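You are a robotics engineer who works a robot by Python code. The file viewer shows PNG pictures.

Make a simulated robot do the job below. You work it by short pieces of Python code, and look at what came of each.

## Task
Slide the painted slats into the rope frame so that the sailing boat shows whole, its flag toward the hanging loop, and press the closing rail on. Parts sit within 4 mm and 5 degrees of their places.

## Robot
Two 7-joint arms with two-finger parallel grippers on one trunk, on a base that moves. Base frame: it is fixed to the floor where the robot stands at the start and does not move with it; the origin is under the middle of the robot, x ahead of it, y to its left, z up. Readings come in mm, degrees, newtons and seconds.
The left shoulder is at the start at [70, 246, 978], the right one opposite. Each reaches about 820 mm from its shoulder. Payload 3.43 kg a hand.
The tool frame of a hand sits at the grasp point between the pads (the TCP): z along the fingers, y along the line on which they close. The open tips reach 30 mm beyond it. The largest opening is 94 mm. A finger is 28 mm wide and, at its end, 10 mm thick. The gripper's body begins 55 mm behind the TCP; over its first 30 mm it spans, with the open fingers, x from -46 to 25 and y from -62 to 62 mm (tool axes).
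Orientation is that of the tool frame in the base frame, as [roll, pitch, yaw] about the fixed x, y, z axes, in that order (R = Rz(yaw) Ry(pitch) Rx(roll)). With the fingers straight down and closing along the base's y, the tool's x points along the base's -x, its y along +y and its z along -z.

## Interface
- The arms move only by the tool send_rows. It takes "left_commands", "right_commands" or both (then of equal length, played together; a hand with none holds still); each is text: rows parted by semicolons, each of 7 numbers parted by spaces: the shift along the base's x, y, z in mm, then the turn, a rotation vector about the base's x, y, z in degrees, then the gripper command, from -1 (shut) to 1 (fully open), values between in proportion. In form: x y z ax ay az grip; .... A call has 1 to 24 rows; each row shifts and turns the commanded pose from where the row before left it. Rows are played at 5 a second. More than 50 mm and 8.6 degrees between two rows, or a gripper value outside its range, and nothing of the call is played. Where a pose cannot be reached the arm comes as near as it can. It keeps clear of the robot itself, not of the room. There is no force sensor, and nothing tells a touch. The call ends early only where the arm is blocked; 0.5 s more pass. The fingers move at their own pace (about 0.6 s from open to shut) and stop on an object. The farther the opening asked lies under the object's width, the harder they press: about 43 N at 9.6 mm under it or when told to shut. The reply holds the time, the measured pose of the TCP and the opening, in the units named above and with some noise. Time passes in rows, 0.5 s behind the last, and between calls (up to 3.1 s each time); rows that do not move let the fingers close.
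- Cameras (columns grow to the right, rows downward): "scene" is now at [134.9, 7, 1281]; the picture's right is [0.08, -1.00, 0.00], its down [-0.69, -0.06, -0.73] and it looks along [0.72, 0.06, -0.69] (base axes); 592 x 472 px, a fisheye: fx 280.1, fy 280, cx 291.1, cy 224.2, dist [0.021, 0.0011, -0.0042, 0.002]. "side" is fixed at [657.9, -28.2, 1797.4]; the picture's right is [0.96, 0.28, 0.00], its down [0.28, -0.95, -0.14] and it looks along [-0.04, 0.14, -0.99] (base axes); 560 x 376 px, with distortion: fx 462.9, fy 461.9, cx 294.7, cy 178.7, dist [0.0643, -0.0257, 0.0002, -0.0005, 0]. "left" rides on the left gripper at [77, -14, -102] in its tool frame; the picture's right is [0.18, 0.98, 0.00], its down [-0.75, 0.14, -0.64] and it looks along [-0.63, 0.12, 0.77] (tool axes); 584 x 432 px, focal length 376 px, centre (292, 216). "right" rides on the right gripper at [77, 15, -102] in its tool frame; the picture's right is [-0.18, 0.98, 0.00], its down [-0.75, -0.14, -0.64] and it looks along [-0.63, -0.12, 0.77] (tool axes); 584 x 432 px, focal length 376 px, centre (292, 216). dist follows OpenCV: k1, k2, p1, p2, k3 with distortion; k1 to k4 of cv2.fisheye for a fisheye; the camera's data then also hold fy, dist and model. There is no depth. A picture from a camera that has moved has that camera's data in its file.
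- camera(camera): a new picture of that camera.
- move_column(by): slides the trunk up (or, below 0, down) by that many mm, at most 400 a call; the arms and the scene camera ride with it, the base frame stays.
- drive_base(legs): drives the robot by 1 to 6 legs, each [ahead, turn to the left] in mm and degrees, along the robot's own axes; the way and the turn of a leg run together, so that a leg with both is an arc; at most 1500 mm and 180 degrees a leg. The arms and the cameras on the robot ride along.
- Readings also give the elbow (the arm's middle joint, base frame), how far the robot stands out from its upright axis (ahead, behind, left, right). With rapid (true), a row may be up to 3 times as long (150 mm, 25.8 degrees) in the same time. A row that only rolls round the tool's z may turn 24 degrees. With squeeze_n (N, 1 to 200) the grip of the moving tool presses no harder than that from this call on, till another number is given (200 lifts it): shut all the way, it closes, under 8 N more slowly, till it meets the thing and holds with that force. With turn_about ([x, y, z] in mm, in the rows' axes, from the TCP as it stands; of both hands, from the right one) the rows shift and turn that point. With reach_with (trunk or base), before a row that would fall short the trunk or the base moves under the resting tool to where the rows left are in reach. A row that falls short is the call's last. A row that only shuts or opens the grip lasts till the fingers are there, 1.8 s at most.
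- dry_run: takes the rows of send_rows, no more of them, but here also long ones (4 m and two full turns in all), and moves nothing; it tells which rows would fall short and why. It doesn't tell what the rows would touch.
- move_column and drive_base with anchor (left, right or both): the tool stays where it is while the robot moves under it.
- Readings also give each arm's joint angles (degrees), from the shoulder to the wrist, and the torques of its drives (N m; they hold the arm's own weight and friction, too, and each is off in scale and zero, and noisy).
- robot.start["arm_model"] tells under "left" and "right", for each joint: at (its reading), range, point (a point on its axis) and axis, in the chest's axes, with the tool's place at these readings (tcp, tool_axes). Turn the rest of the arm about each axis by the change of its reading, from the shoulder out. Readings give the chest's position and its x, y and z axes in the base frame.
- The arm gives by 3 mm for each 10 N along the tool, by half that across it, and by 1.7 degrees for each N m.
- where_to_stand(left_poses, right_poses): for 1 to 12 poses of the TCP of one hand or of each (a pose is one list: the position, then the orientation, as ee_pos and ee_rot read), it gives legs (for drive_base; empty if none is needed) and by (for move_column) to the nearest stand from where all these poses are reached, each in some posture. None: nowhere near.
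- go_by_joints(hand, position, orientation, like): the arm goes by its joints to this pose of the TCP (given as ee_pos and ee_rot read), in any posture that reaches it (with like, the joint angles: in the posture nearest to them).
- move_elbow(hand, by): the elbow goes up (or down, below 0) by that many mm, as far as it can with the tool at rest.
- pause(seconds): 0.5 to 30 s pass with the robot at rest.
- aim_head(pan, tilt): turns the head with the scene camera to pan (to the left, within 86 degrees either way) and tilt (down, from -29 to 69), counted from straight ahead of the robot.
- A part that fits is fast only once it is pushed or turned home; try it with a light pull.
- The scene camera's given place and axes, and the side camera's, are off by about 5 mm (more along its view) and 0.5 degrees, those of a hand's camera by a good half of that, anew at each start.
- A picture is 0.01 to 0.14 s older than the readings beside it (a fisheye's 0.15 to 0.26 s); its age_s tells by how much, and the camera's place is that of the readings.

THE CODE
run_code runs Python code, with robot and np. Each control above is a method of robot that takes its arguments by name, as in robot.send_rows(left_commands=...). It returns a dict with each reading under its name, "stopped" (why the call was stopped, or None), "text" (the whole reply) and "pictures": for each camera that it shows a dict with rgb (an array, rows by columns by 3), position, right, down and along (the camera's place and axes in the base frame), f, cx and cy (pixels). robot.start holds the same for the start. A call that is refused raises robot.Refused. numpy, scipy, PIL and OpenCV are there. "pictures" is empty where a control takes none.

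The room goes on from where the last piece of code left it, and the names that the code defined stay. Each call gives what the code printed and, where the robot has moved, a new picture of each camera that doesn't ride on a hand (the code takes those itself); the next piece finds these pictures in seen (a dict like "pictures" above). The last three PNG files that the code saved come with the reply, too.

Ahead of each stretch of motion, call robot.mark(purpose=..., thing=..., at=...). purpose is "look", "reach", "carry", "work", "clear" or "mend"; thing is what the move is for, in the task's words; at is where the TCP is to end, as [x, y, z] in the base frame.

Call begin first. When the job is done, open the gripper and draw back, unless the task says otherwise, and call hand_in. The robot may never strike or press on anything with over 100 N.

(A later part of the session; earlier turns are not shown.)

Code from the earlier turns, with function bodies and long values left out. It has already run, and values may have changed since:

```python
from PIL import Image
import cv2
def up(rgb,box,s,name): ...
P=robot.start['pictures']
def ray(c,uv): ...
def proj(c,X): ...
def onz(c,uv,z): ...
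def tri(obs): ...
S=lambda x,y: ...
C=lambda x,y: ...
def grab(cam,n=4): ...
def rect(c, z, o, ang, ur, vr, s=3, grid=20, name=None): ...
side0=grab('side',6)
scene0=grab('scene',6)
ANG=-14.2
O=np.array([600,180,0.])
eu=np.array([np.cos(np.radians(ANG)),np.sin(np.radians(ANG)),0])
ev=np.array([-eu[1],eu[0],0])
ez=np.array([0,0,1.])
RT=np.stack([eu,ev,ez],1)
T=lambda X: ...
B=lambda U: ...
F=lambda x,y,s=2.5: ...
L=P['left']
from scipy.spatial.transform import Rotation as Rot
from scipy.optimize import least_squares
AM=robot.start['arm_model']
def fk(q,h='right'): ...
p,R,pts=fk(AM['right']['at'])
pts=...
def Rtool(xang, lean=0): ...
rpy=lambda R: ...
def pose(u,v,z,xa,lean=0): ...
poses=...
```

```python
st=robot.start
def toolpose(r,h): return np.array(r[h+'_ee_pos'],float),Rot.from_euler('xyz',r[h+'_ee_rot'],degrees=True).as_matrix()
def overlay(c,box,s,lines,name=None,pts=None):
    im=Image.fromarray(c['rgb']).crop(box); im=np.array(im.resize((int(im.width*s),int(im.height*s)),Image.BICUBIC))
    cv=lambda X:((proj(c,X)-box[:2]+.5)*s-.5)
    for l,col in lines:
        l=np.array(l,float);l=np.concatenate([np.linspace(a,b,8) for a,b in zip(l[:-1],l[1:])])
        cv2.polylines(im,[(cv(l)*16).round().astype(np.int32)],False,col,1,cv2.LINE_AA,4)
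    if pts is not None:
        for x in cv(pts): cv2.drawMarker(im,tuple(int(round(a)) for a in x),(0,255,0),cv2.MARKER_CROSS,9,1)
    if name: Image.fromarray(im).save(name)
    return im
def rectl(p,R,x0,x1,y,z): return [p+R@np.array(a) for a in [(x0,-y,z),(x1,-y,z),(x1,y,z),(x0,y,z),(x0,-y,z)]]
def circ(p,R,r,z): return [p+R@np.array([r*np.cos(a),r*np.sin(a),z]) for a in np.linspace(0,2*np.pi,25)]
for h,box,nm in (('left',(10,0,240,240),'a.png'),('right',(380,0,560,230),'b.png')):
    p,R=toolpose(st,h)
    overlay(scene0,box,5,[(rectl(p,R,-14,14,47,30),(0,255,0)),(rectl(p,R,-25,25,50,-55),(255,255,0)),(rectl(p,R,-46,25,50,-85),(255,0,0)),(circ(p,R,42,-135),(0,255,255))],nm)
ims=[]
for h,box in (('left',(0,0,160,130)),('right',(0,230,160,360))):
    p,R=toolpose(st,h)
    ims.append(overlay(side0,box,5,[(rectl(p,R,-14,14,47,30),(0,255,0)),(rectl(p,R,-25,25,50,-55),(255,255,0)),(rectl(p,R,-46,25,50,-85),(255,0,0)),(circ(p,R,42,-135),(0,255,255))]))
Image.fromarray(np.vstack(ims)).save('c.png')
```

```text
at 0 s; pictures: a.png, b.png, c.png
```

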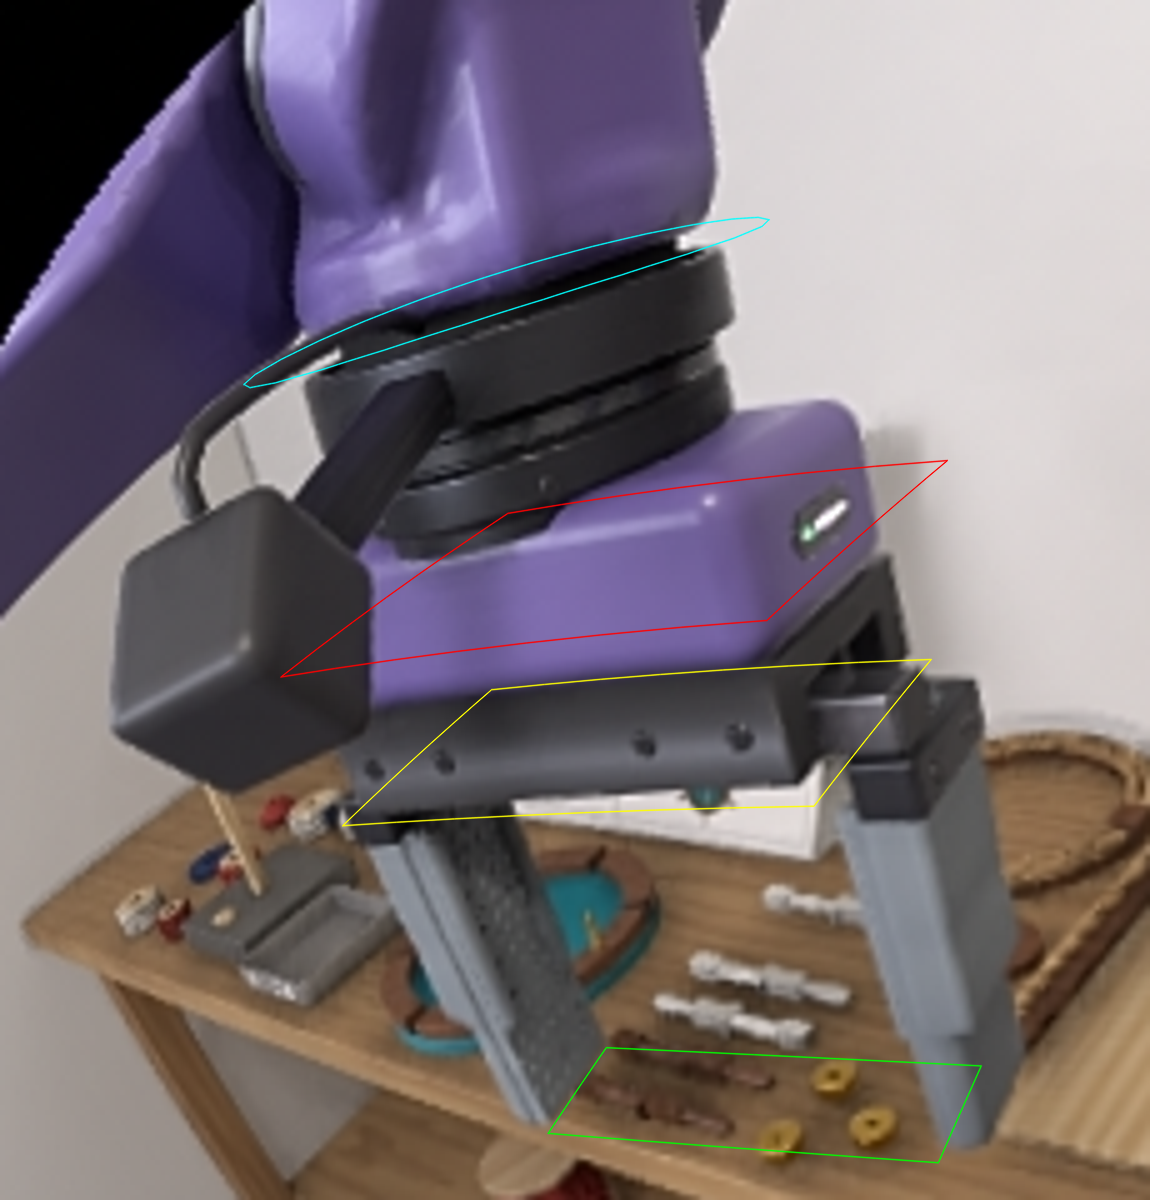

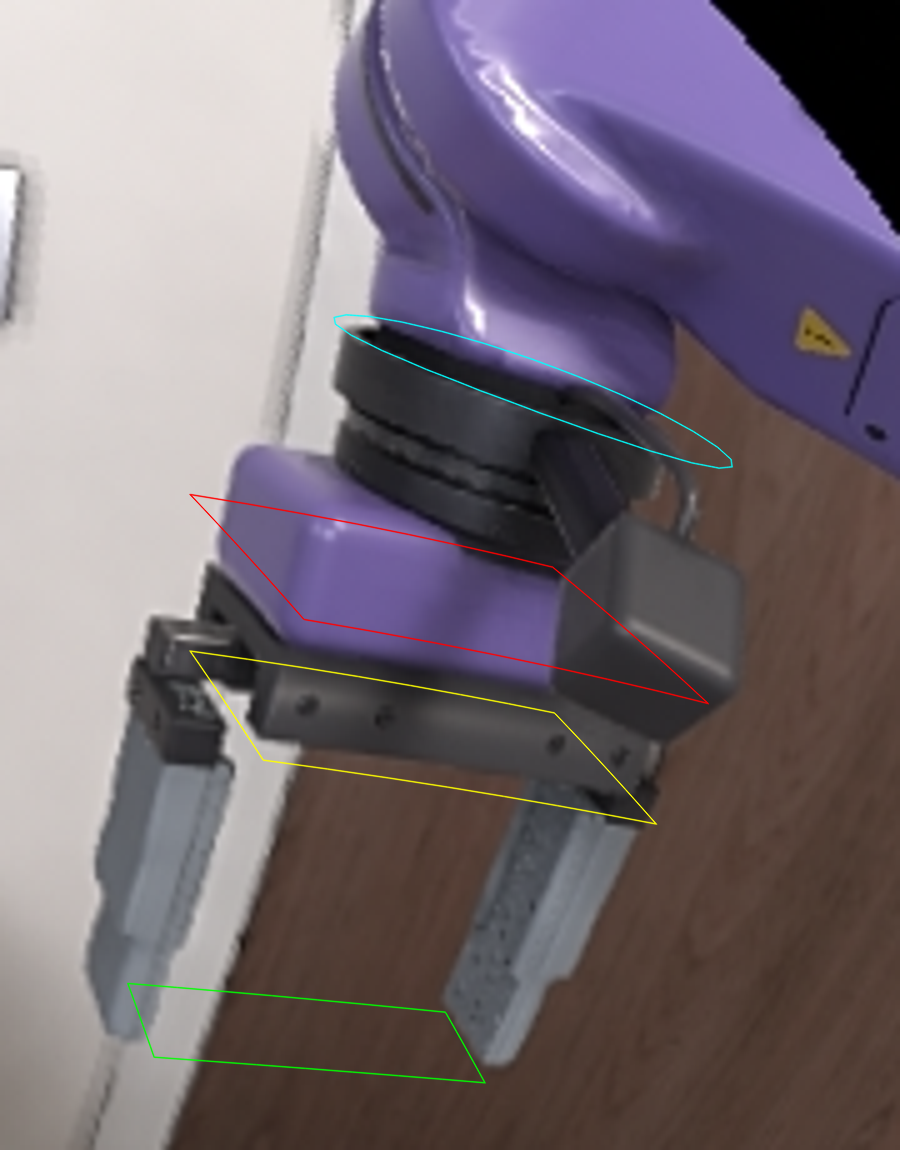

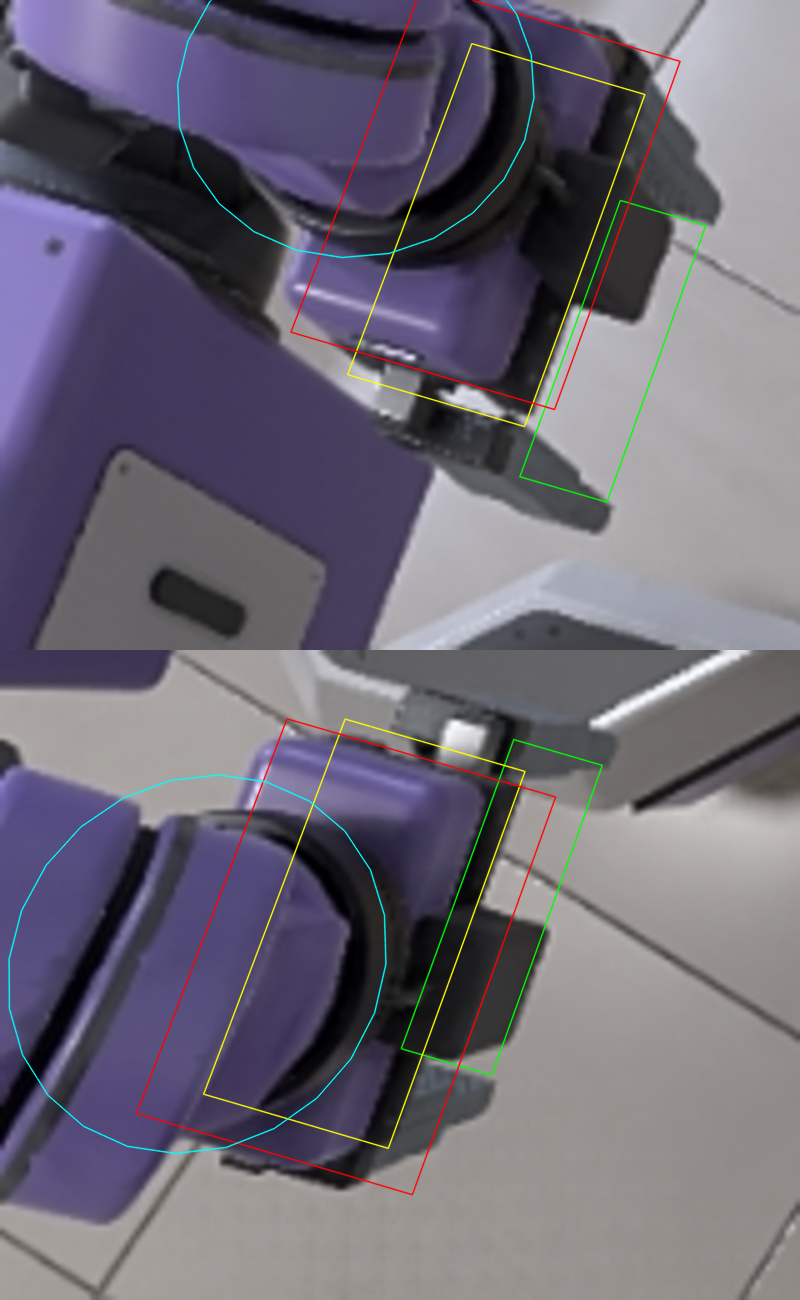

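```python
def fkj(q,h='left'):
    m=AM[h];R=np.eye(3);t=np.zeros(3);pts=[];axs=[]
    for i in range(7):
        p=np.array(m['point'][i]);a=np.array(m['axis'][i]);a=a/np.linalg.norm(a)
        pts.append(R@p+t);axs.append(R@a)
        Ri=cv2.Rodrigues(a*np.radians(q[i]-m['at'][i]))[0]
        t=R@(p-Ri@p)+t;R=R@Ri
    p=R@np.array(m['tcp'])+t;pts=np.array(pts);axs=np.array(axs)
    J=np.vstack([np.cross(axs,p-pts).T,axs.T*300])
    return p,R@np.array(m['tool_axes']).T,pts,J
RG=np.array(AM['left']['range'])
def ikstep(q,pd,Rd,h='left',k=0.3,n=6):
    q=np.array(q,float)
    for it in range(n):
        p,R,pts,J=fkj(q,h)
        e=np.r_[pd-p,Rot.from_matrix(Rd@R.T).as_rotvec()*300]
        Jp=J.T@np.linalg.inv(J@J.T+25*np.eye(6))
        mid=RG.mean(1);half=(RG[:,1]-RG[:,0])/2;x=(q-mid)/half
        g=-k*x**5*0.1
        q=np.clip(q+np.degrees(Jp@e+(np.eye(7)-Jp@J)@g),RG[:,0],RG[:,1])
    p,R,pts,J=fkj(q,h)
    return q,np.linalg.norm(p-pd),pts
def simpath(stand,zc,way,q0):
    cu,cv_,hd=stand;c=B([cu,cv_,zc]);Rc=Rot.from_euler('z',hd+ANG,degrees=True).as_matrix()
    q=np.array(q0,float);prev=None
    p,R,_,_=fkj(q);U=T(c+Rc@p);x=(Rc@R)[:,0];prev=np.array([*U,(np.degrees(np.arctan2(x[1],x[0]))-ANG)%360,0])
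    print('from',prev)
    for nm,w in way:
        w=np.array(w,float);err=0
        for s in np.linspace(0,1,25)[1:]:
            a=prev+(w-prev)*s
            q,e,pts=ikstep(q,Rc.T@(B(a[:3])-c),Rc.T@Rtool(a[3],a[4]));err=max(err,e)
        prev=w;print(f'{nm:8s}',q.round(),'err',round(err,1),'elbow',T(c+Rc@pts[3]).round(),'d',np.linalg.norm(pts[5]-pts[1]).round())
def arc(L,th,start=(-537.5,-321.7,14.2)):
    t=np.radians(th);d=np.array([np.sin(t),1-np.cos(t)])*L/t;h=np.radians(start[2])
    return (start[0]+d[0]*np.cos(h)-d[1]*np.sin(h),start[1]+d[0]*np.sin(h)+d[1]*np.cos(h),start[2]+th)
for a1,a2 in ((90,-90),(270,90),(90,270)):
  way=[('B',(65,-206,832,a1,0)),('mouth',(-10,7,838,a2,0)),('in',(180,7,838,a2,0)),('D',(260,-198,832,a2,0)),('mouth',(-10,7,838,a2,0)),('A',(-22,-202,832,a1,0)),('mouth',(-10,7,838,a2,0)),('C',(150,-202,832,a2,0)),('rail',(348,-35,835,a2+6.5,9*(1 if a2%360==270 else -1)))]
  s=arc(170,-28);print(s);simpath(s,1080,way,AM['left']['at'])
```

```text
(np.float64(-369.18762469118343), np.float64(-321.11247658953494), -13.8)
from [ -19.  -244.3 1231.8  166.2    0. ]
B        [ 138.   42.   27.  128.   89.   60. -172.] err 0.1 elbow [ -34.   41. 1227.] d 331.0
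mouth    [ 73. 118.  92. 142.  58.  90. -78.] err 61.7 elbow [-280.  188. 1114.] d 261.0
in       [ 84.  83.  89. 102.  57.  99. -88.] err 0.0 elbow [-114.  163. 1072.] d 439.0
D        [ 90.  46.  80.  80.  62.  97. -71.] err 0.0 elbow [  19.   29. 1076.] d 516.0
mouth    [ 93. 119.  76. 142.  48. 102. -84.] err 0.0 elbow [-290.  188. 1066.] d 261.0
A        [101.  69.  65. 144.  52.  94. 151.] err 26.3 elbow [ -56.  124. 1093.] d 253.0
mouth    [ 90. 119.  79. 142.  50. 100. -82.] err 26.3 elbow [-288.  189. 1075.] d 261.0
C        [ 94.  58.  76. 110.  60.  95. -53.] err 0.0 elbow [ -15.   83. 1086.] d 410.0
rail     [ 94.  52.  72.  61.  71.  84. -84.] err 0.0 elbow [   3.   58. 1085.] d 567.0
(np.float64(-369.18762469118343), np.float64(-321.11247658953494), -13.8)
from [ -19.  -244.3 1231.8  166.2    0. ]
B        [107.  62.  61. 128.  62.  89. -39.] err 0.0 elbow [ -34.  102. 1112.] d 331.0
mouth    [  16.  134.  134.  142.   89.   52. -172.] err 0.4 elbow [-218.  127. 1263.] d 261.0
in       [ -15.  130.  147.  119.   86.   59. -172.] err 196.8 elbow [-119.  110. 1241.] d 372.0
D        [-51. 147. 111. 137. 164. 164. -92.] err 527.2 elbow [ -21.   33. 1215.] d 289.0
mouth    [ -40.  147.   60.  144.  164.  164. -127.] err 402.2 elbow [ -67.   43. 1264.] d 253.0
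A        [-66. 147. 128. 144. 164. 164.  -4.] err 245.8 elbow [  11.   22. 1157.] d 253.0
mouth    [ -66.  147.  130.  144.  164.  164. -123.] err 175.0 elbow [  11.   21. 1157.] d 253.0
C        [ -66.  147.  147.  144.  164.  164. -142.] err 284.9 elbow [  16.   14. 1153.] d 253.0
rail     [ -38.  147.  108.  126.  164.  164. -134.] err 531.4 elbow [ -55.   42. 1253.] d 337.0
(np.float64(-369.18762469118343), np.float64(-321.11247658953494), -13.8)
from [ -19.  -244.3 1231.8  166.2    0. ]
B        [ 138.   42.   27.  128.   89.   60. -172.] err 0.1 elbow [ -34.   41. 1227.] d 331.0
mouth    [170.  24. -37. 142. 134.  24. -85.] err 18.0 elbow [-145.   14. 1330.] d 261.0
in       [150.  43.  -8. 102. 120.  53. -86.] err 5.2 elbow [ -68.   63. 1248.] d 439.0
D        [119.  30.  32.  80. 109.  68. -69.] err 0.0 elbow [  20.  -28. 1184.] d 516.0
mouth    [170.  26. -37. 143. 127.  26. -81.] err 22.9 elbow [-143.   23. 1325.] d 260.0
A        [ 148.   35.   19.  144.   90.   47. -172.] err 36.6 elbow [ -58.   19. 1272.] d 253.0
mouth    [170.  23. -37. 142. 136.  24. -86.] err 34.7 elbow [-145.   11. 1332.] d 261.0
C        [137.  26.  18. 110. 117.  50. -52.] err 0.2 elbow [ -20.  -29. 1254.] d 410.0
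rail     [113.  42.  32.  61. 106.  67. -84.] err 0.0 elbow [  13.   25. 1146.] d 567.0
at 0 s; pictures: none, as the robot has not moved
```

```python
def sh(s):
    h=np.radians(s[2]);return np.array([s[0]+70*np.cos(h)-246.3*np.sin(h),s[1]+70*np.sin(h)+246.3*np.cos(h)])
sol=least_squares(lambda x:sh(arc(*x))-[-283,-100],[130,-29]).x;s=arc(*sol);print(sol,np.array(s),sh(s))
way=[('B',(65,-206,832,270,0)),('up',(65,-206,900,270,0)),('mouth',(-10,7,860,450,0)),('in',(180,7,838,450,0)),('Dup',(260,-198,920,450,0)),('D',(260,-198,832,450,0)),('mouth',(-10,7,838,450,0)),('A',(-22,-202,832,450,0)),('mouth',(-10,7,838,270,0)),('C',(150,-202,832,270,0)),('railup',(335,-35,920,276.5,9)),('rail',(348,-35,835,276.5,9)),('pegs',(16,7,845,270,0))]
for zc in (978,1060): simpath(s,zc,way,AM['left']['at'])
```

```text
[127.6 -28.4] [-411.2 -321.7  -14.2] [-283. -100.]
from [ -60.5 -247.2 1129.8  165.9    0. ]
B        [118.  61.  67. 120.  70. 102. -52.] err 0.0 elbow [ -79.   96. 1045.] d 366.0
up       [127.  60.  68. 117.  74. 112. -58.] err 0.0 elbow [ -86.   93. 1071.] d 381.0
mouth    [120. 110.  79. 134.  41. 140.  76.] err 0.0 elbow [-270.  188.  938.] d 302.0
in       [111.  76.  73.  92.  57. 115.  81.] err 0.0 elbow [-126.  143. 1005.] d 478.0
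Dup      [114.  35.  71.  61.  70. 117.  89.] err 0.0 elbow [ -20.  -17. 1071.] d 568.0
D        [108.  38.  68.  67.  75. 103.  98.] err 0.0 elbow [ -15.   -6. 1041.] d 554.0
mouth    [119. 111.  76. 135.  42. 135.  79.] err 0.0 elbow [-277.  188.  935.] d 298.0
A        [114.  70.  75. 138.  66. 108. 137.] err 0.0 elbow [-103.  124. 1022.] d 284.0
mouth    [104. 110.  88. 135.  50. 127. -96.] err 0.0 elbow [-283.  191.  960.] d 297.0
C        [104.  55.  79. 100.  63. 109. -66.] err 0.0 elbow [ -49.   68. 1020.] d 447.0
railup   [ 112.   40.   68.   41.   69.  108. -106.] err 0.0 elbow [ -23.    6. 1056.] d 606.0
rail     [ 103.   40.   67.   40.   76.   96. -100.] err 0.0 elbow [ -15.    4. 1022.] d 606.0
pegs     [ 121.  106.   73.  129.   43.  134. -100.] err 0.0 elbow [-252.  187.  944.] d 323.0
from [ -60.5 -247.2 1211.8  165.9    0. ]
B        [109.  60.  63. 120.  66.  91. -46.] err 0.0 elbow [ -68.   92. 1100.] d 366.0
up       [118.  61.  65. 120.  70. 100. -51.] err 0.0 elbow [ -78.   96. 1125.] d 365.0
mouth    [114. 113.  68. 136.  43. 120.  87.] err 0.0 elbow [-291.  187. 1013.] d 294.0
in       [108.  76.  63.  92.  65.  97.  90.] err 0.0 elbow [-123.  142. 1078.] d 476.0
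Dup      [108.  38.  68.  67.  75. 104.  97.] err 0.0 elbow [ -15.   -6. 1125.] d 554.0
D        [100.  38.  67.  67.  77.  92. 103.] err 0.0 elbow [  -8.   -8. 1090.] d 553.0
mouth    [110. 113.  67. 135.  44. 113.  91.] err 0.0 elbow [-293.  188. 1019.] d 295.0
A        [106.  69.  66. 138.  58.  95. 144.] err 0.0 elbow [ -94.  120. 1085.] d 283.0
mouth    [100. 112.  76. 135.  49. 108. -86.] err 0.0 elbow [-291.  190. 1039.] d 295.0
C        [ 99.  54.  73. 100.  65.  95. -60.] err 0.0 elbow [ -44.   65. 1082.] d 447.0
railup   [105.  45.  68.  48.  73.  96. -97.] err 0.0 elbow [ -24.   25. 1107.] d 594.0
rail     [ 95.  41.  68.  41.  79.  86. -95.] err 0.0 elbow [ -12.    4. 1068.] d 606.0
pegs     [111. 108.  67. 130.  47. 112. -89.] err 0.0 elbow [-266.  189. 1027.] d 319.0
at 0 s; pictures: none, as the robot has not moved
```

```python
robot.mark(purpose='reach',thing='painted slat with the flag',at=[float(x) for x in B([65,-206,832])])
r=robot.drive_base(legs=[[128,-28.4]]);print(r['text'])
r=robot.aim_head(pan=52,tilt=46);print(r['text'])
```

```text
time_s: 2.4
left_ee_pos: [477.7, -46.1, 1129.7]
left_ee_rot: [-180.0, 0.0, 151.4]
left_grip_width: 93.8
left_joint angles: [157.1, 43.4, 74.1, 103.7, 90.1, 140.7, -171.4]
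left_joint torques: [7.26, -3.06, 4.8, -5.88, 0.06, -0.01, 0.04]
left_elbow: [472.6, 263.1, 1185.6]
right_ee_pos: [389.0, -358.7, 1110.2]
right_ee_rot: [179.9, 0.2, 151.4]
right_grip_width: 94.2
right_joint angles: [169.7, 29.1, 44.8, 95.7, 12.8, -119.8, 82.5]
right_joint torques: [8.11, -1.24, 3.91, -6.84, 0.15, 0.0, -0.03]
right_elbow: [64.6, -418.4, 1234.3]
trunk travel left (down, up): [-558.0, 282.0]
robot x, y, heading: [118.6, -27.0, -28.6]
stands out: [444.0, 272.0, 497.0, 447.0]
chest position: [120.3, -29.1, 977.8]
chest axes: [[0.8774, -0.4798, 0.0002], [0.4798, 0.8774, -0.0001], [-0.0002, 0.0002, 1.0]]
head pan, tilt: [4.6, 43.5]
time_s: 4.0
left_ee_pos: [477.9, -46.4, 1129.5]
left_ee_rot: [-180.0, 0.0, 151.4]
left_grip_width: 93.8
left_joint angles: [157.1, 43.4, 74.1, 103.7, 90.1, 140.7, -171.4]
left_joint torques: [7.34, -2.45, 4.76, -5.85, 0.03, -0.01, 0.03]
left_elbow: [472.6, 263.1, 1185.6]
right_ee_pos: [389.2, -359.0, 1110.1]
right_ee_rot: [179.9, 0.1, 151.4]
right_grip_width: 94.2
right_joint angles: [169.7, 29.1, 44.8, 95.7, 12.8, -119.8, 82.5]
right_joint torques: [8.09, -1.16, 3.42, -7.07, 0.15, -0.08, -0.06]
right_elbow: [64.6, -418.4, 1234.3]
trunk travel left (down, up): [-558.0, 282.0]
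robot x, y, heading: [118.6, -27.0, -28.6]
stands out: [444.0, 272.0, 497.0, 448.0]
chest position: [120.5, -29.3, 977.8]
chest axes: [[0.8773, -0.4799, -0.0001], [0.4799, 0.8773, 0.0], [0.0001, 0.0, 1.0]]
head pan, tilt: [52.0, 45.9]
at 4 s; pictures: scene, side
```

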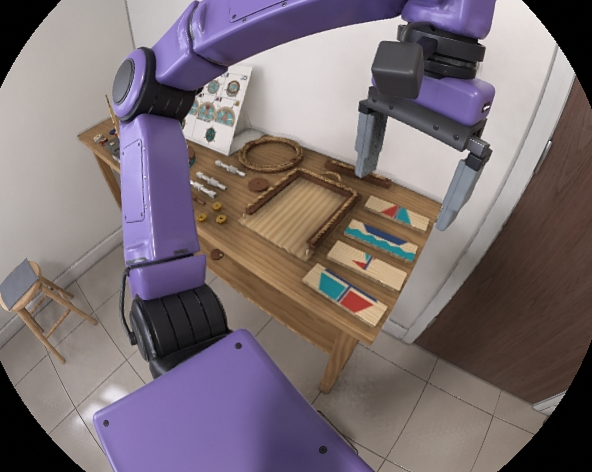

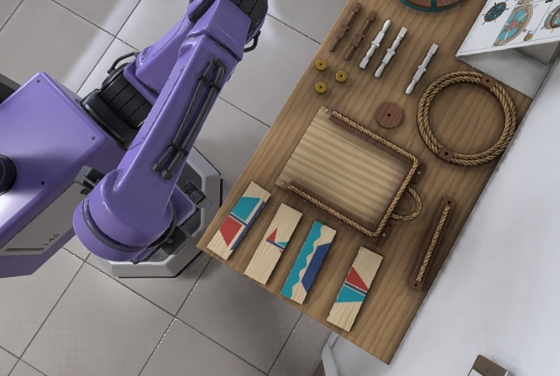

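```python
def grab(cam,n=4):
    rs=[robot.camera(camera=cam) for i in range(n)]
    ps=[r['pictures'][cam] for r in rs]
    c=dict(ps[-1]); c['rgb']=np.mean([p['rgb'].astype(float) for p in ps],0).round().astype(np.uint8)
    for k in ['position','right','down','along']: c[k]=np.mean([p[k] for p in ps],0)
    c['rs']=[{k:v for k,v in r.items() if k not in('pictures',)} for r in rs]
    c['allpos']=np.array([p['position'] for p in ps])
    return c
H={}
H['h0']=grab('left',6);scene1=grab('scene',6)
print(H['h0']['rs'][0]);print(H['h0']['allpos'])
up(H['h0']['rgb'],(0,0,584,432),2,'a.png');up(scene1['rgb'],(220,140,450,340),5,'b.png')
```

```text
{'stopped': None, 'text': 'taken', 'taken': ''}
[[ 404.1  -22.9 1232.8]
 [ 404.1  -22.9 1232.8]
 [ 404.1  -22.9 1232.8]
 [ 404.1  -22.9 1232.8]
 [ 404.1  -22.9 1232.8]
 [ 404.1  -22.9 1232.8]]
at 4 s; pictures: a.png, b.png
```

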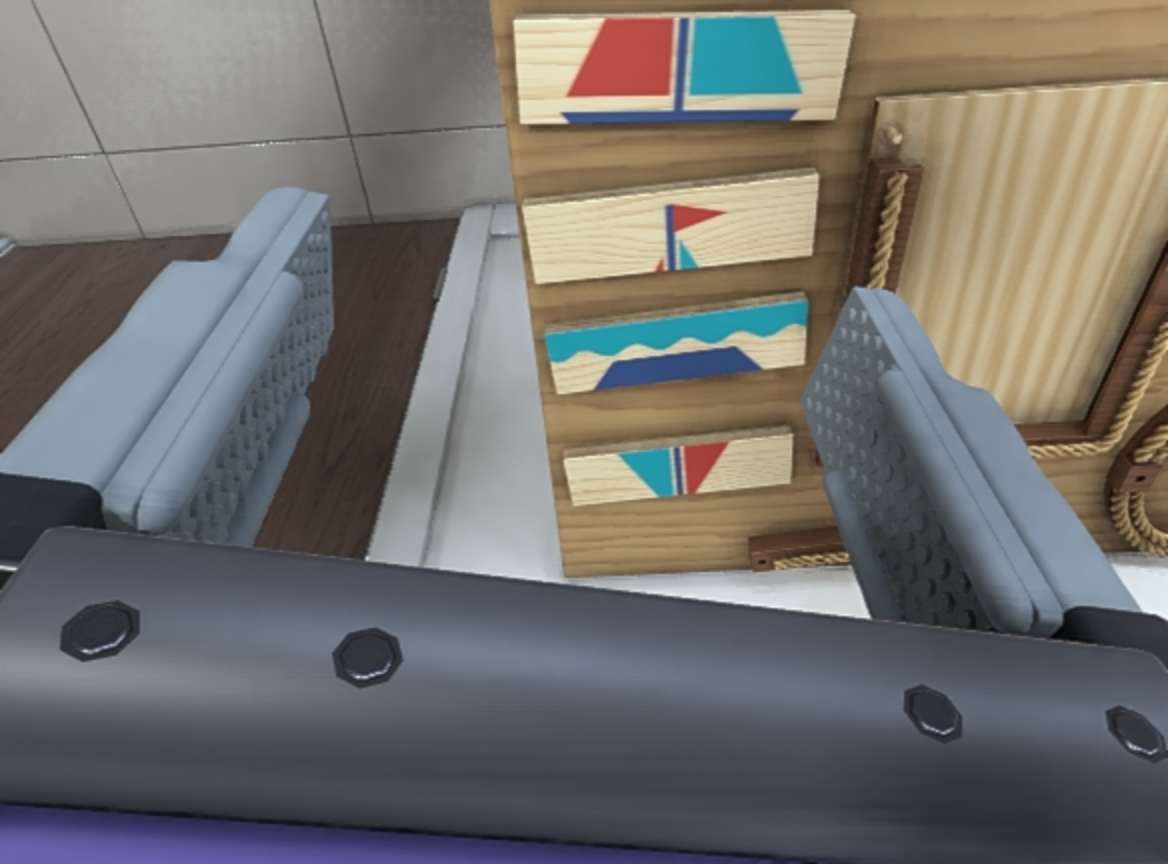

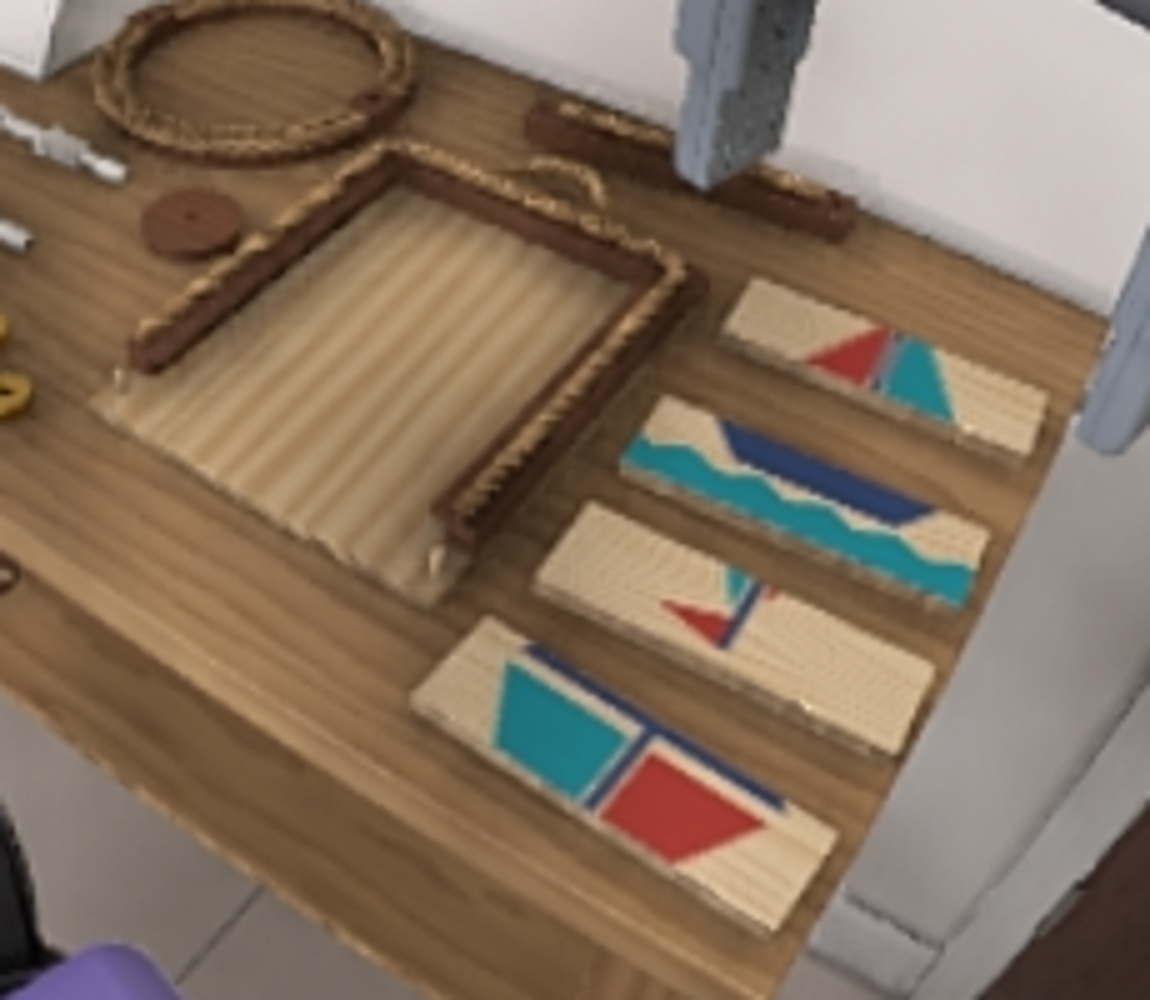

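```python
last=r
CAMOFF=np.array([77,-14,-102.])
def rows_for(p0,R0,way,g0,n=None,vmax=40,wmax=8.2,ease=True):
    """way: list of (p,R,grip); smooth path through them"""
    from scipy.interpolate import PchipInterpolator
    ps=[np.array(p0,float)];Rs=[R0];gs=[g0]
    for p,R,g in way: ps.append(np.array(p,float));Rs.append(R);gs.append(g)
    ps=np.array(ps);rv=[Rot.from_matrix(b@a.T).as_rotvec() for a,b in zip(Rs[:-1],Rs[1:])]
    d=[max(np.linalg.norm(ps[i+1]-ps[i])/vmax,np.degrees(np.linalg.norm(rv[i]))/wmax,1e-3) for i in range(len(rv))]
    t=np.r_[0,np.cumsum(d)]
    fp=PchipInterpolator(t,ps) if len(t)>2 else (lambda s:ps[0]+(ps[1]-ps[0])*s/t[1])
    N=n or max(1,int(np.ceil(t[-1]+(1.2 if ease else 0))))
    w=np.ones(N)
    if ease and N>=3: w[0]=.55;w[-1]=.35
    ss=np.cumsum(w)/w.sum()*t[-1]
    rows=[];pp,Rp=ps[0],R0
    for s in ss:
        i=min(np.searchsorted(t,s-1e-9)-1,len(d)-1);i=max(i,0);f=(s-t[i])/d[i]
        p=np.array(fp(s));R=Rot.from_rotvec(rv[i]*f).as_matrix()@Rs[i]
        rows.append([*(p-pp),*np.degrees(Rot.from_matrix(R@Rp.T).as_rotvec()),gs[i]+(gs[i+1]-gs[i])*f]);pp,Rp=p,R
    return np.array(rows)
txt=lambda rows:'; '.join(' '.join(f'{x:.3f}' for x in r_) for r_ in rows)
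G=lambda w:w/47-1
def tp(r):
    p,R=toolpose(r,'left');U=T(p);x=RT.T@R[:,0];z=RT.T@R[:,2]
    return f"uvz {U} xa {np.degrees(np.arctan2(x[1],x[0]))%360:.2f} tilt(u,v) {np.degrees(z[0]):.2f} {np.degrees(z[1]):.2f} w {r['left_grip_width']} q {r['left_joint angles']} tq {r['left_joint torques']} stop {r['stopped']}"
CMD={'p':toolpose(last,'left')[0],'R':toolpose(last,'left')[1],'g':1.0}
def W(u,v,z,xa,g,lean=0): return (B([u,v,z]),Rtool(xa,lean),g)
def plan(way,**k): return rows_for(CMD['p'],CMD['R'],way,CMD['g'],**k)
def play(rows,**k):
    global last
    for i in range(0,len(rows),24):
        last=robot.send_rows(left_commands=txt(rows[i:i+24]),**k)
        for r_ in rows[i:i+24]:
            CMD['p']=CMD['p']+r_[:3];CMD['R']=Rot.from_rotvec(np.radians(r_[3:6])).as_matrix()@CMD['R'];CMD['g']=r_[6]
        print(tp(last),'| cmd',T(CMD['p']))
        if last['stopped']: print(last['text']);break
    return last
def mark(pu,th,U): robot.mark(purpose=pu,thing=th,at=[float(x) for x in B(U)])
print(tp(last))
c=H['h0']
q=lambda x,y:F(x,y,2)
for k,(a,b) in {'B nl':((408,492),(819,174)),'B fl':((490,535),(813,256)),'B fr':((340,820),(537,283)),'B nr':((257,775),(522,205)),'D nl':((727,665),(794,433)),'D fr':((678,1006),(573,505)),'A nl':((289,406),(855,14)),'A fr':((187,720),(520,124))}.items():
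    X,e=tri([(side0,S(*a)),(c,q(*b))]);print(k,T(X),e)
rows=plan([W(65,-206,915,271.8,G(72))]);print(rows)
print(robot.dry_run(left_commands=txt(rows))['text'])
```

```text
uvz [ -62.8 -249.4 1129.5] xa 165.60 tilt(u,v) -0.00 -0.00 w 93.8 q [157.1, 43.4, 74.1, 103.7, 90.1, 140.7, -171.4] tq [7.34, -2.45, 4.76, -5.85, 0.03, -0.01, 0.03] stop None
B nl [  35.1 -121.1  800.8] [2.0, 2.0]
B fl [  85.2 -119.   804.8] [1.8, 1.8]
B fr [  94.2 -290.   800. ] [0.7, 0.7]
B nr [  44.2 -293.6  794. ] [1.2, 1.2]
D nl [ 228.2 -114.6  805.6] [1.3, 1.3]
D fr [ 291.6 -281.   806.2] [1.7, 1.7]
A nl [ -45.9 -113.   796.6] [2.8, 2.8]
A fr [  -3.  -288.7  793. ] [1.6, 1.6]
[[  5.3   0.4  -8.5   0.    0.    4.2   1. ]
 [  9.7   0.8 -15.4   0.    0.    7.6   0.9]
 [  9.7   0.8 -15.4   0.    0.    7.6   0.9]
 [  9.7   0.8 -15.4   0.    0.    7.6   0.9]
 [  9.7   0.8 -15.4   0.    0.    7.6   0.8]
 [  9.7   0.8 -15.4   0.    0.    7.6   0.8]
 [  9.7   0.8 -15.4   0.    0.    7.6   0.8]
 [  9.7   0.8 -15.4   0.    0.    7.6   0.7]
 [  9.7   0.8 -15.4   0.    0.    7.6   0.7]
 [  9.7   0.8 -15.4   0.    0.    7.6   0.7]
 [  9.7   0.8 -15.4   0.    0.    7.6   0.6]
 [  9.7   0.8 -15.4   0.    0.    7.6   0.6]
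 [  9.7   0.8 -15.4   0.    0.    7.6   0.6]
 [  9.7   0.8 -15.4   0.    0.    7.6   0.5]
 [  3.4   0.3  -5.4   0.    0.    2.7   0.5]]
every row is in reach
at 4 s; pictures: scene, side
```

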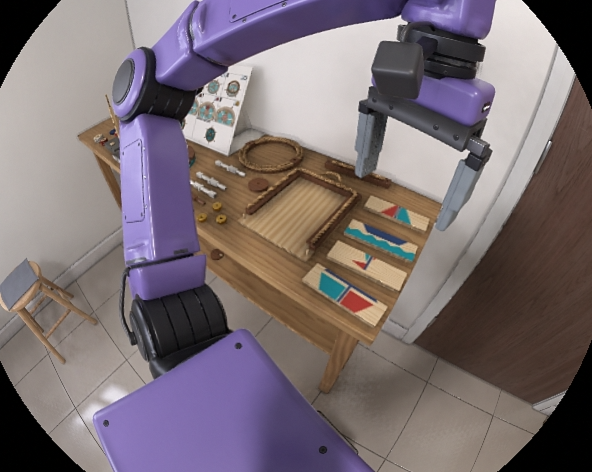

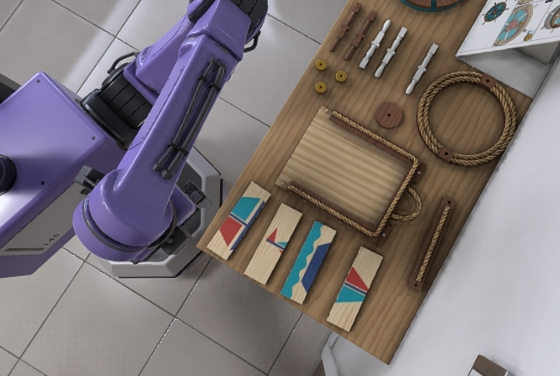

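```python
mark('reach','painted slat with the flag',[65,-206,832])
play(rows)
def shot(name,n=4,s=2,f='a.png'):
    c=grab('left',n);c['r']={k:v for k,v in last.items() if k!='pictures'};c['cmd']=dict(CMD);H[name]=c
    up(c['rgb'],(0,0,584,432),s,f);return c
c=shot('h1')
for k in ('h0','h1'):
    c=H[k];Rc=np.stack([c['right'],c['down'],c['along']],1)
    print(k,c['position'],np.round(Rc,4).tolist())
```

```text
uvz [  66.9 -205.3  914.2] xa 271.60 tilt(u,v) 0.20 0.01 w 72.1 q [133.1, 58.3, 63.1, 115.3, 77.6, 110.8, -57.8] tq [11.21, -4.79, 7.54, -3.03, 0.04, 0.0, 0.0] stop None | cmd [  65. -206.  915.]
h0 [ 404.1  -22.9 1232.8] [[0.3097, 0.7287, 0.6107], [0.9509, -0.238, -0.1982], [0.001, 0.6421, -0.7666]]
h1 [ 611.4 -114.6 1015.8] [[-0.9994, 0.022, 0.0249], [0.0329, 0.7659, 0.6421], [-0.0049, 0.6426, -0.7661]]
at 8 s; pictures: scene, side, a.png
```

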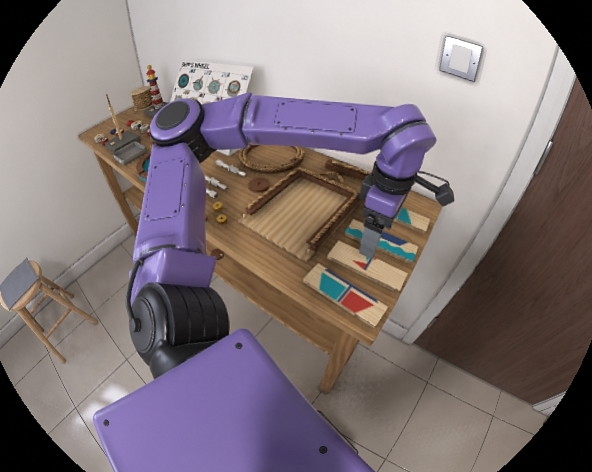

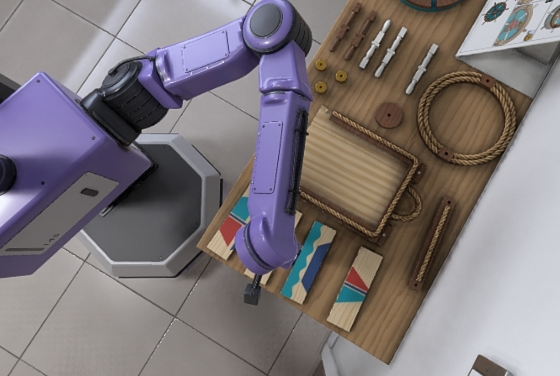

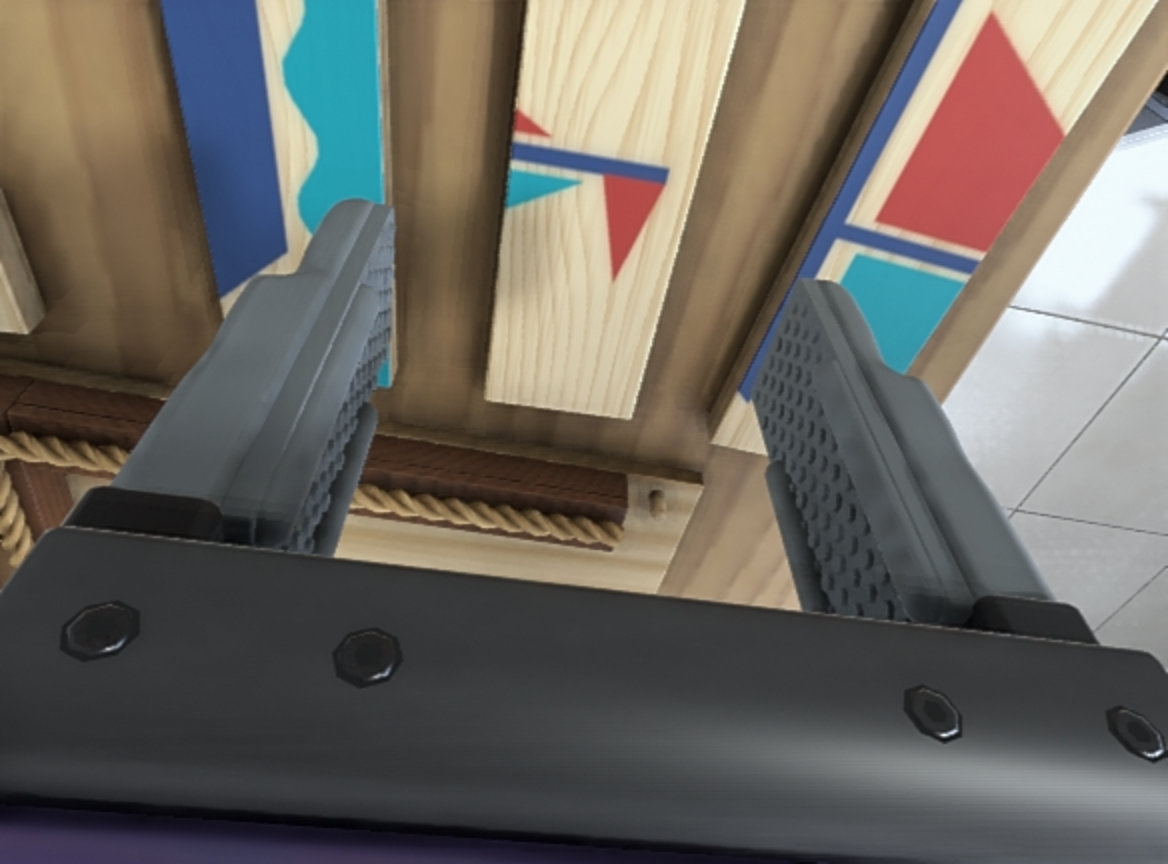

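```python
V={'s_left':dict(P['left'],grp='left'),'s_right':dict(P['right'],grp='right'),'h0':dict(H['h0'],grp='left'),'h1':dict(H['h1'],grp='left'),
   'side0':dict(side0,grp='side'),'scene0':dict(scene0,grp='scene'),'scene1':dict(scene1,grp='scene')}
COR={g:np.zeros(6) for g in ('left','right','side','scene')}
def orth(c):
    M=np.stack([c['right'],c['down'],c['along']],1);U_,_,Vt=np.linalg.svd(M);return U_@Vt
def cc(c,cor=None,ex=None):
    cor=COR[c.get('grp','left')] if cor is None else cor
    if ex is None: ex=c.get('ex',np.zeros(6))
    cor=cor+ex
    M=orth(c);d=dict(c);d['position']=c['position']+M@cor[:3];M=M@cv2.Rodrigues(np.radians(cor[3:]))[0]
    d['right'],d['down'],d['along']=M.T;return d
def plan_view(c,z,ur,vr,s=3,grid=20,name=None): return rect(c,z,O[:2],ANG,ur,vr,s,grid,name)
ims=[plan_view(cc(V[k]),803,(-80,310),(-310,-50),2) for k in ('h0','h1','s_left','s_right')]
Image.fromarray(np.hstack(ims[:2])).save('a.png');Image.fromarray(np.hstack(ims[2:])).save('b.png')
for k in ('h0','h1'):
    p,R=toolpose(H[k].get('r',r),'left');print(R.T@(H[k]['position']-p),np.round(R.T@orth(H[k]),4).tolist())
p,R=toolpose(st,'left');print(R.T@(P['left']['position']-p),np.round(R.T@orth(P['left']),4).tolist())
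```

```text
[  76.   -14.7 -103.3] [[0.1832, -0.7538, -0.6311], [0.9831, 0.1399, 0.1184], [-0.001, -0.6421, 0.7666]]
[  78.   -14.6 -101.5] [[0.1859, -0.7522, -0.6321], [0.9826, 0.1433, 0.1185], [0.0015, -0.6431, 0.7658]]
[  77.2  -14.6 -102.3] [[0.1832, -0.7545, -0.6302], [0.9831, 0.1416, 0.1163], [0.0015, -0.6408, 0.7677]]
at 8 s; pictures: a.png, b.png
```

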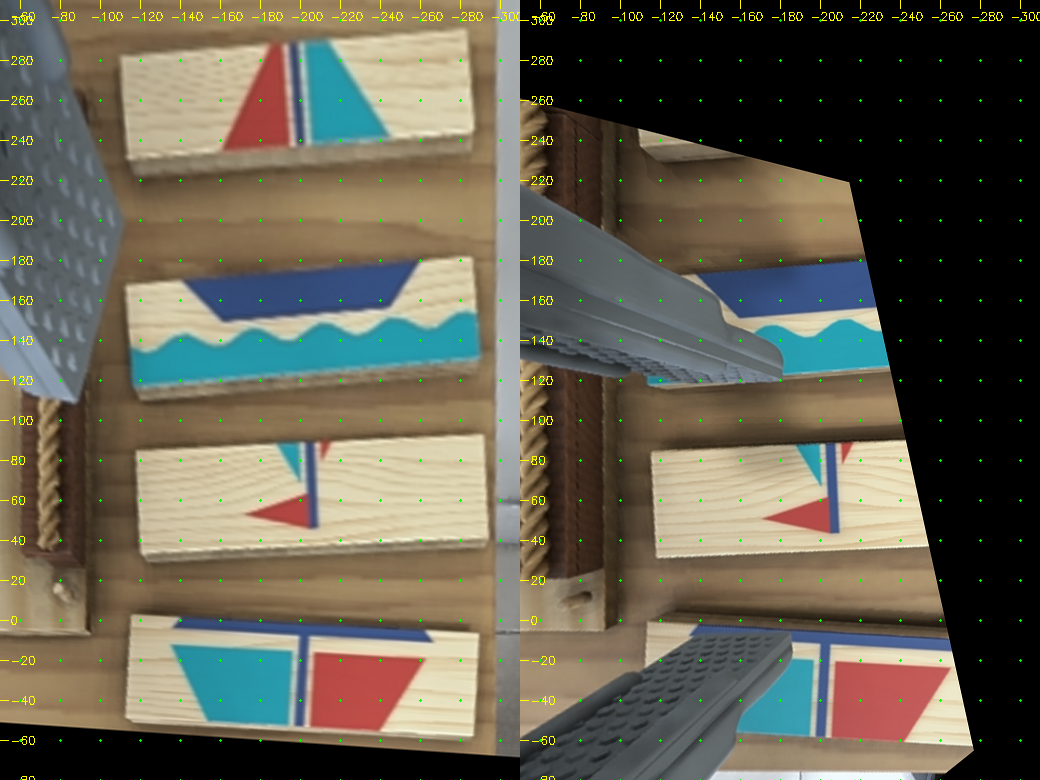

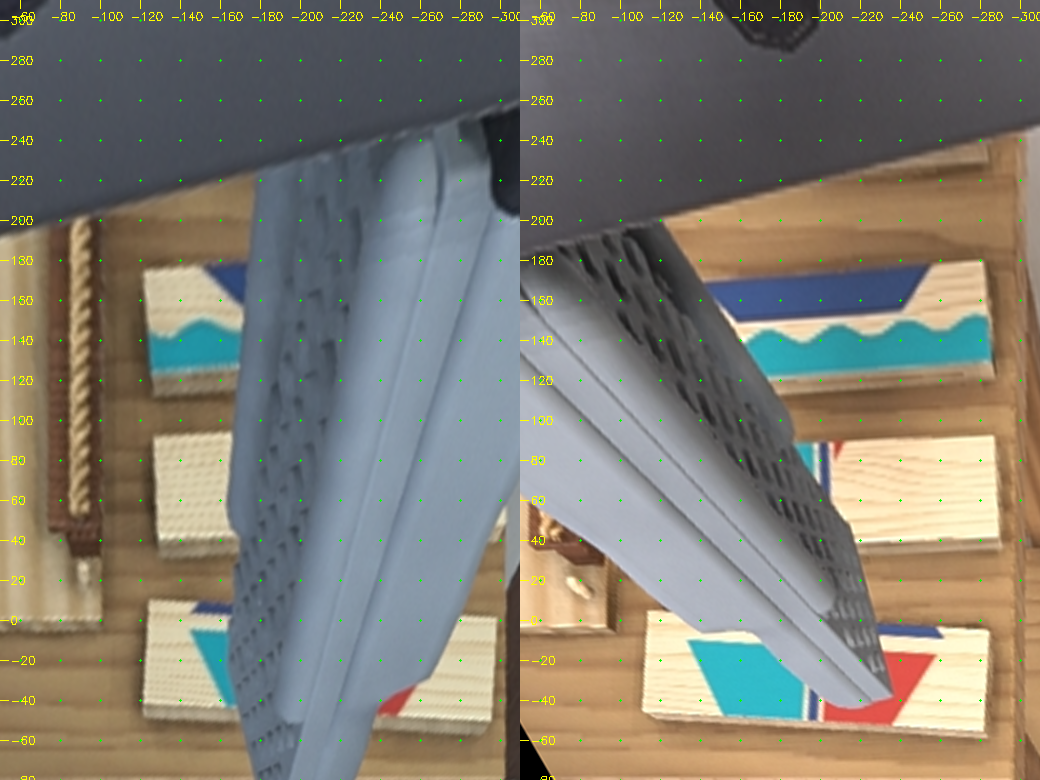

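```python
np.set_printoptions(precision=2,suppress=True,linewidth=170)
al=np.array([-.63,.118,.767]);rt=np.array([.1838,.983,0]);al=al-rt*(al@rt);al/=np.linalg.norm(al);rt/=np.linalg.norm(rt)
MC=np.stack([rt,np.cross(al,rt),al],1);print(np.round(MC,4).tolist())
CAMOFF=np.array([77,-14.4,-102.])
def tool_of(c):
    R=orth(c)@MC.T;return c['position']-R@CAMOFF,R
def desc(p,R):
    x=RT.T@R[:,0];z=RT.T@R[:,2]
    return f"{T(p)} xa {np.degrees(np.arctan2(x[1],x[0]))%360:.2f} tilt {np.degrees(z[0]):.2f} {np.degrees(z[1]):.2f}"
print('start',desc(*tool_of(P['left'])),'| read',desc(*toolpose(st,'left')))
print('h0',desc(*tool_of(H['h0'])),'| read',desc(*toolpose(r,'left')))
print('h1',desc(*tool_of(H['h1'])),'| read',desc(*toolpose(last,'left')))
print(desc(CMD['p'],CMD['R']))
print(last['text'])
for rr in (st,r,last):
    p,R,_,_=fkj(rr['left_joint angles']);A=np.array(rr['chest axes']).T
    print('fk',desc(np.array(rr['chest position'])+A@p,A@R))
```

```text
[[0.1838, -0.7543, -0.6303], [0.983, 0.141, 0.1179], [0.0, -0.6412, 0.7673]]
start [-263.83  -90.3  1129.28] xa 194.17 tilt -0.02 0.01 | read [-263.72  -89.84 1129.  ] xa 194.20 tilt -0.02 0.10
h0 [ -61.86 -249.91 1130.89] xa 165.57 tilt 0.07 0.05 | read [ -62.83 -249.43 1129.5 ] xa 165.60 tilt -0.00 -0.00
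h1 [  67.06 -205.98  913.94] xa 271.73 tilt 0.25 0.16 | read [  66.9  -205.26  914.2 ] xa 271.60 tilt 0.20 0.01
[  65. -206.  915.] xa 271.80 tilt -0.00 -0.00
time_s: 7.6
left_ee_pos: [614.5, -35.4, 914.2]
left_ee_rot: [-179.8, 0.0, -102.6]
left_grip_width: 72.1
left_joint angles: [133.1, 58.3, 63.1, 115.3, 77.6, 110.8, -57.8]
left_joint torques: [11.21, -4.79, 7.54, -3.03, 0.04, 0.0, 0.0]
left_elbow: [530.4, 291.1, 1085.1]
right_ee_pos: [389.2, -359.2, 1110.0]
right_ee_rot: [179.9, 0.1, 151.4]
right_grip_width: 94.2
right_joint angles: [169.7, 29.1, 44.8, 95.7, 12.8, -119.8, 82.5]
right_joint torques: [7.74, -1.25, 3.62, -6.95, 0.17, -0.04, -0.04]
right_elbow: [64.6, -418.4, 1234.3]
left joints allow a turn about the tool's z of: [110.0, -230.0]
trunk travel left (down, up): [-558.0, 282.0]
robot x, y, heading: [118.6, -27.0, -28.6]
stands out: [493.0, 272.0, 554.0, 448.0]
chest position: [120.5, -29.4, 977.8]
chest axes: [[0.8773, -0.4799, -0.0002], [0.4799, 0.8773, 0.0001], [0.0001, -0.0001, 1.0]]
head pan, tilt: [52.0, 45.9]
fk [-265.07  -89.43 1130.37] xa 194.22 tilt 0.06 -0.07
fk [ -62.59 -248.01 1129.52] xa 165.55 tilt -0.04 0.04
fk [  65.99 -203.87  914.95] xa 271.73 tilt 0.33 0.11
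at 8 s; pictures: none, as the robot has not moved
```

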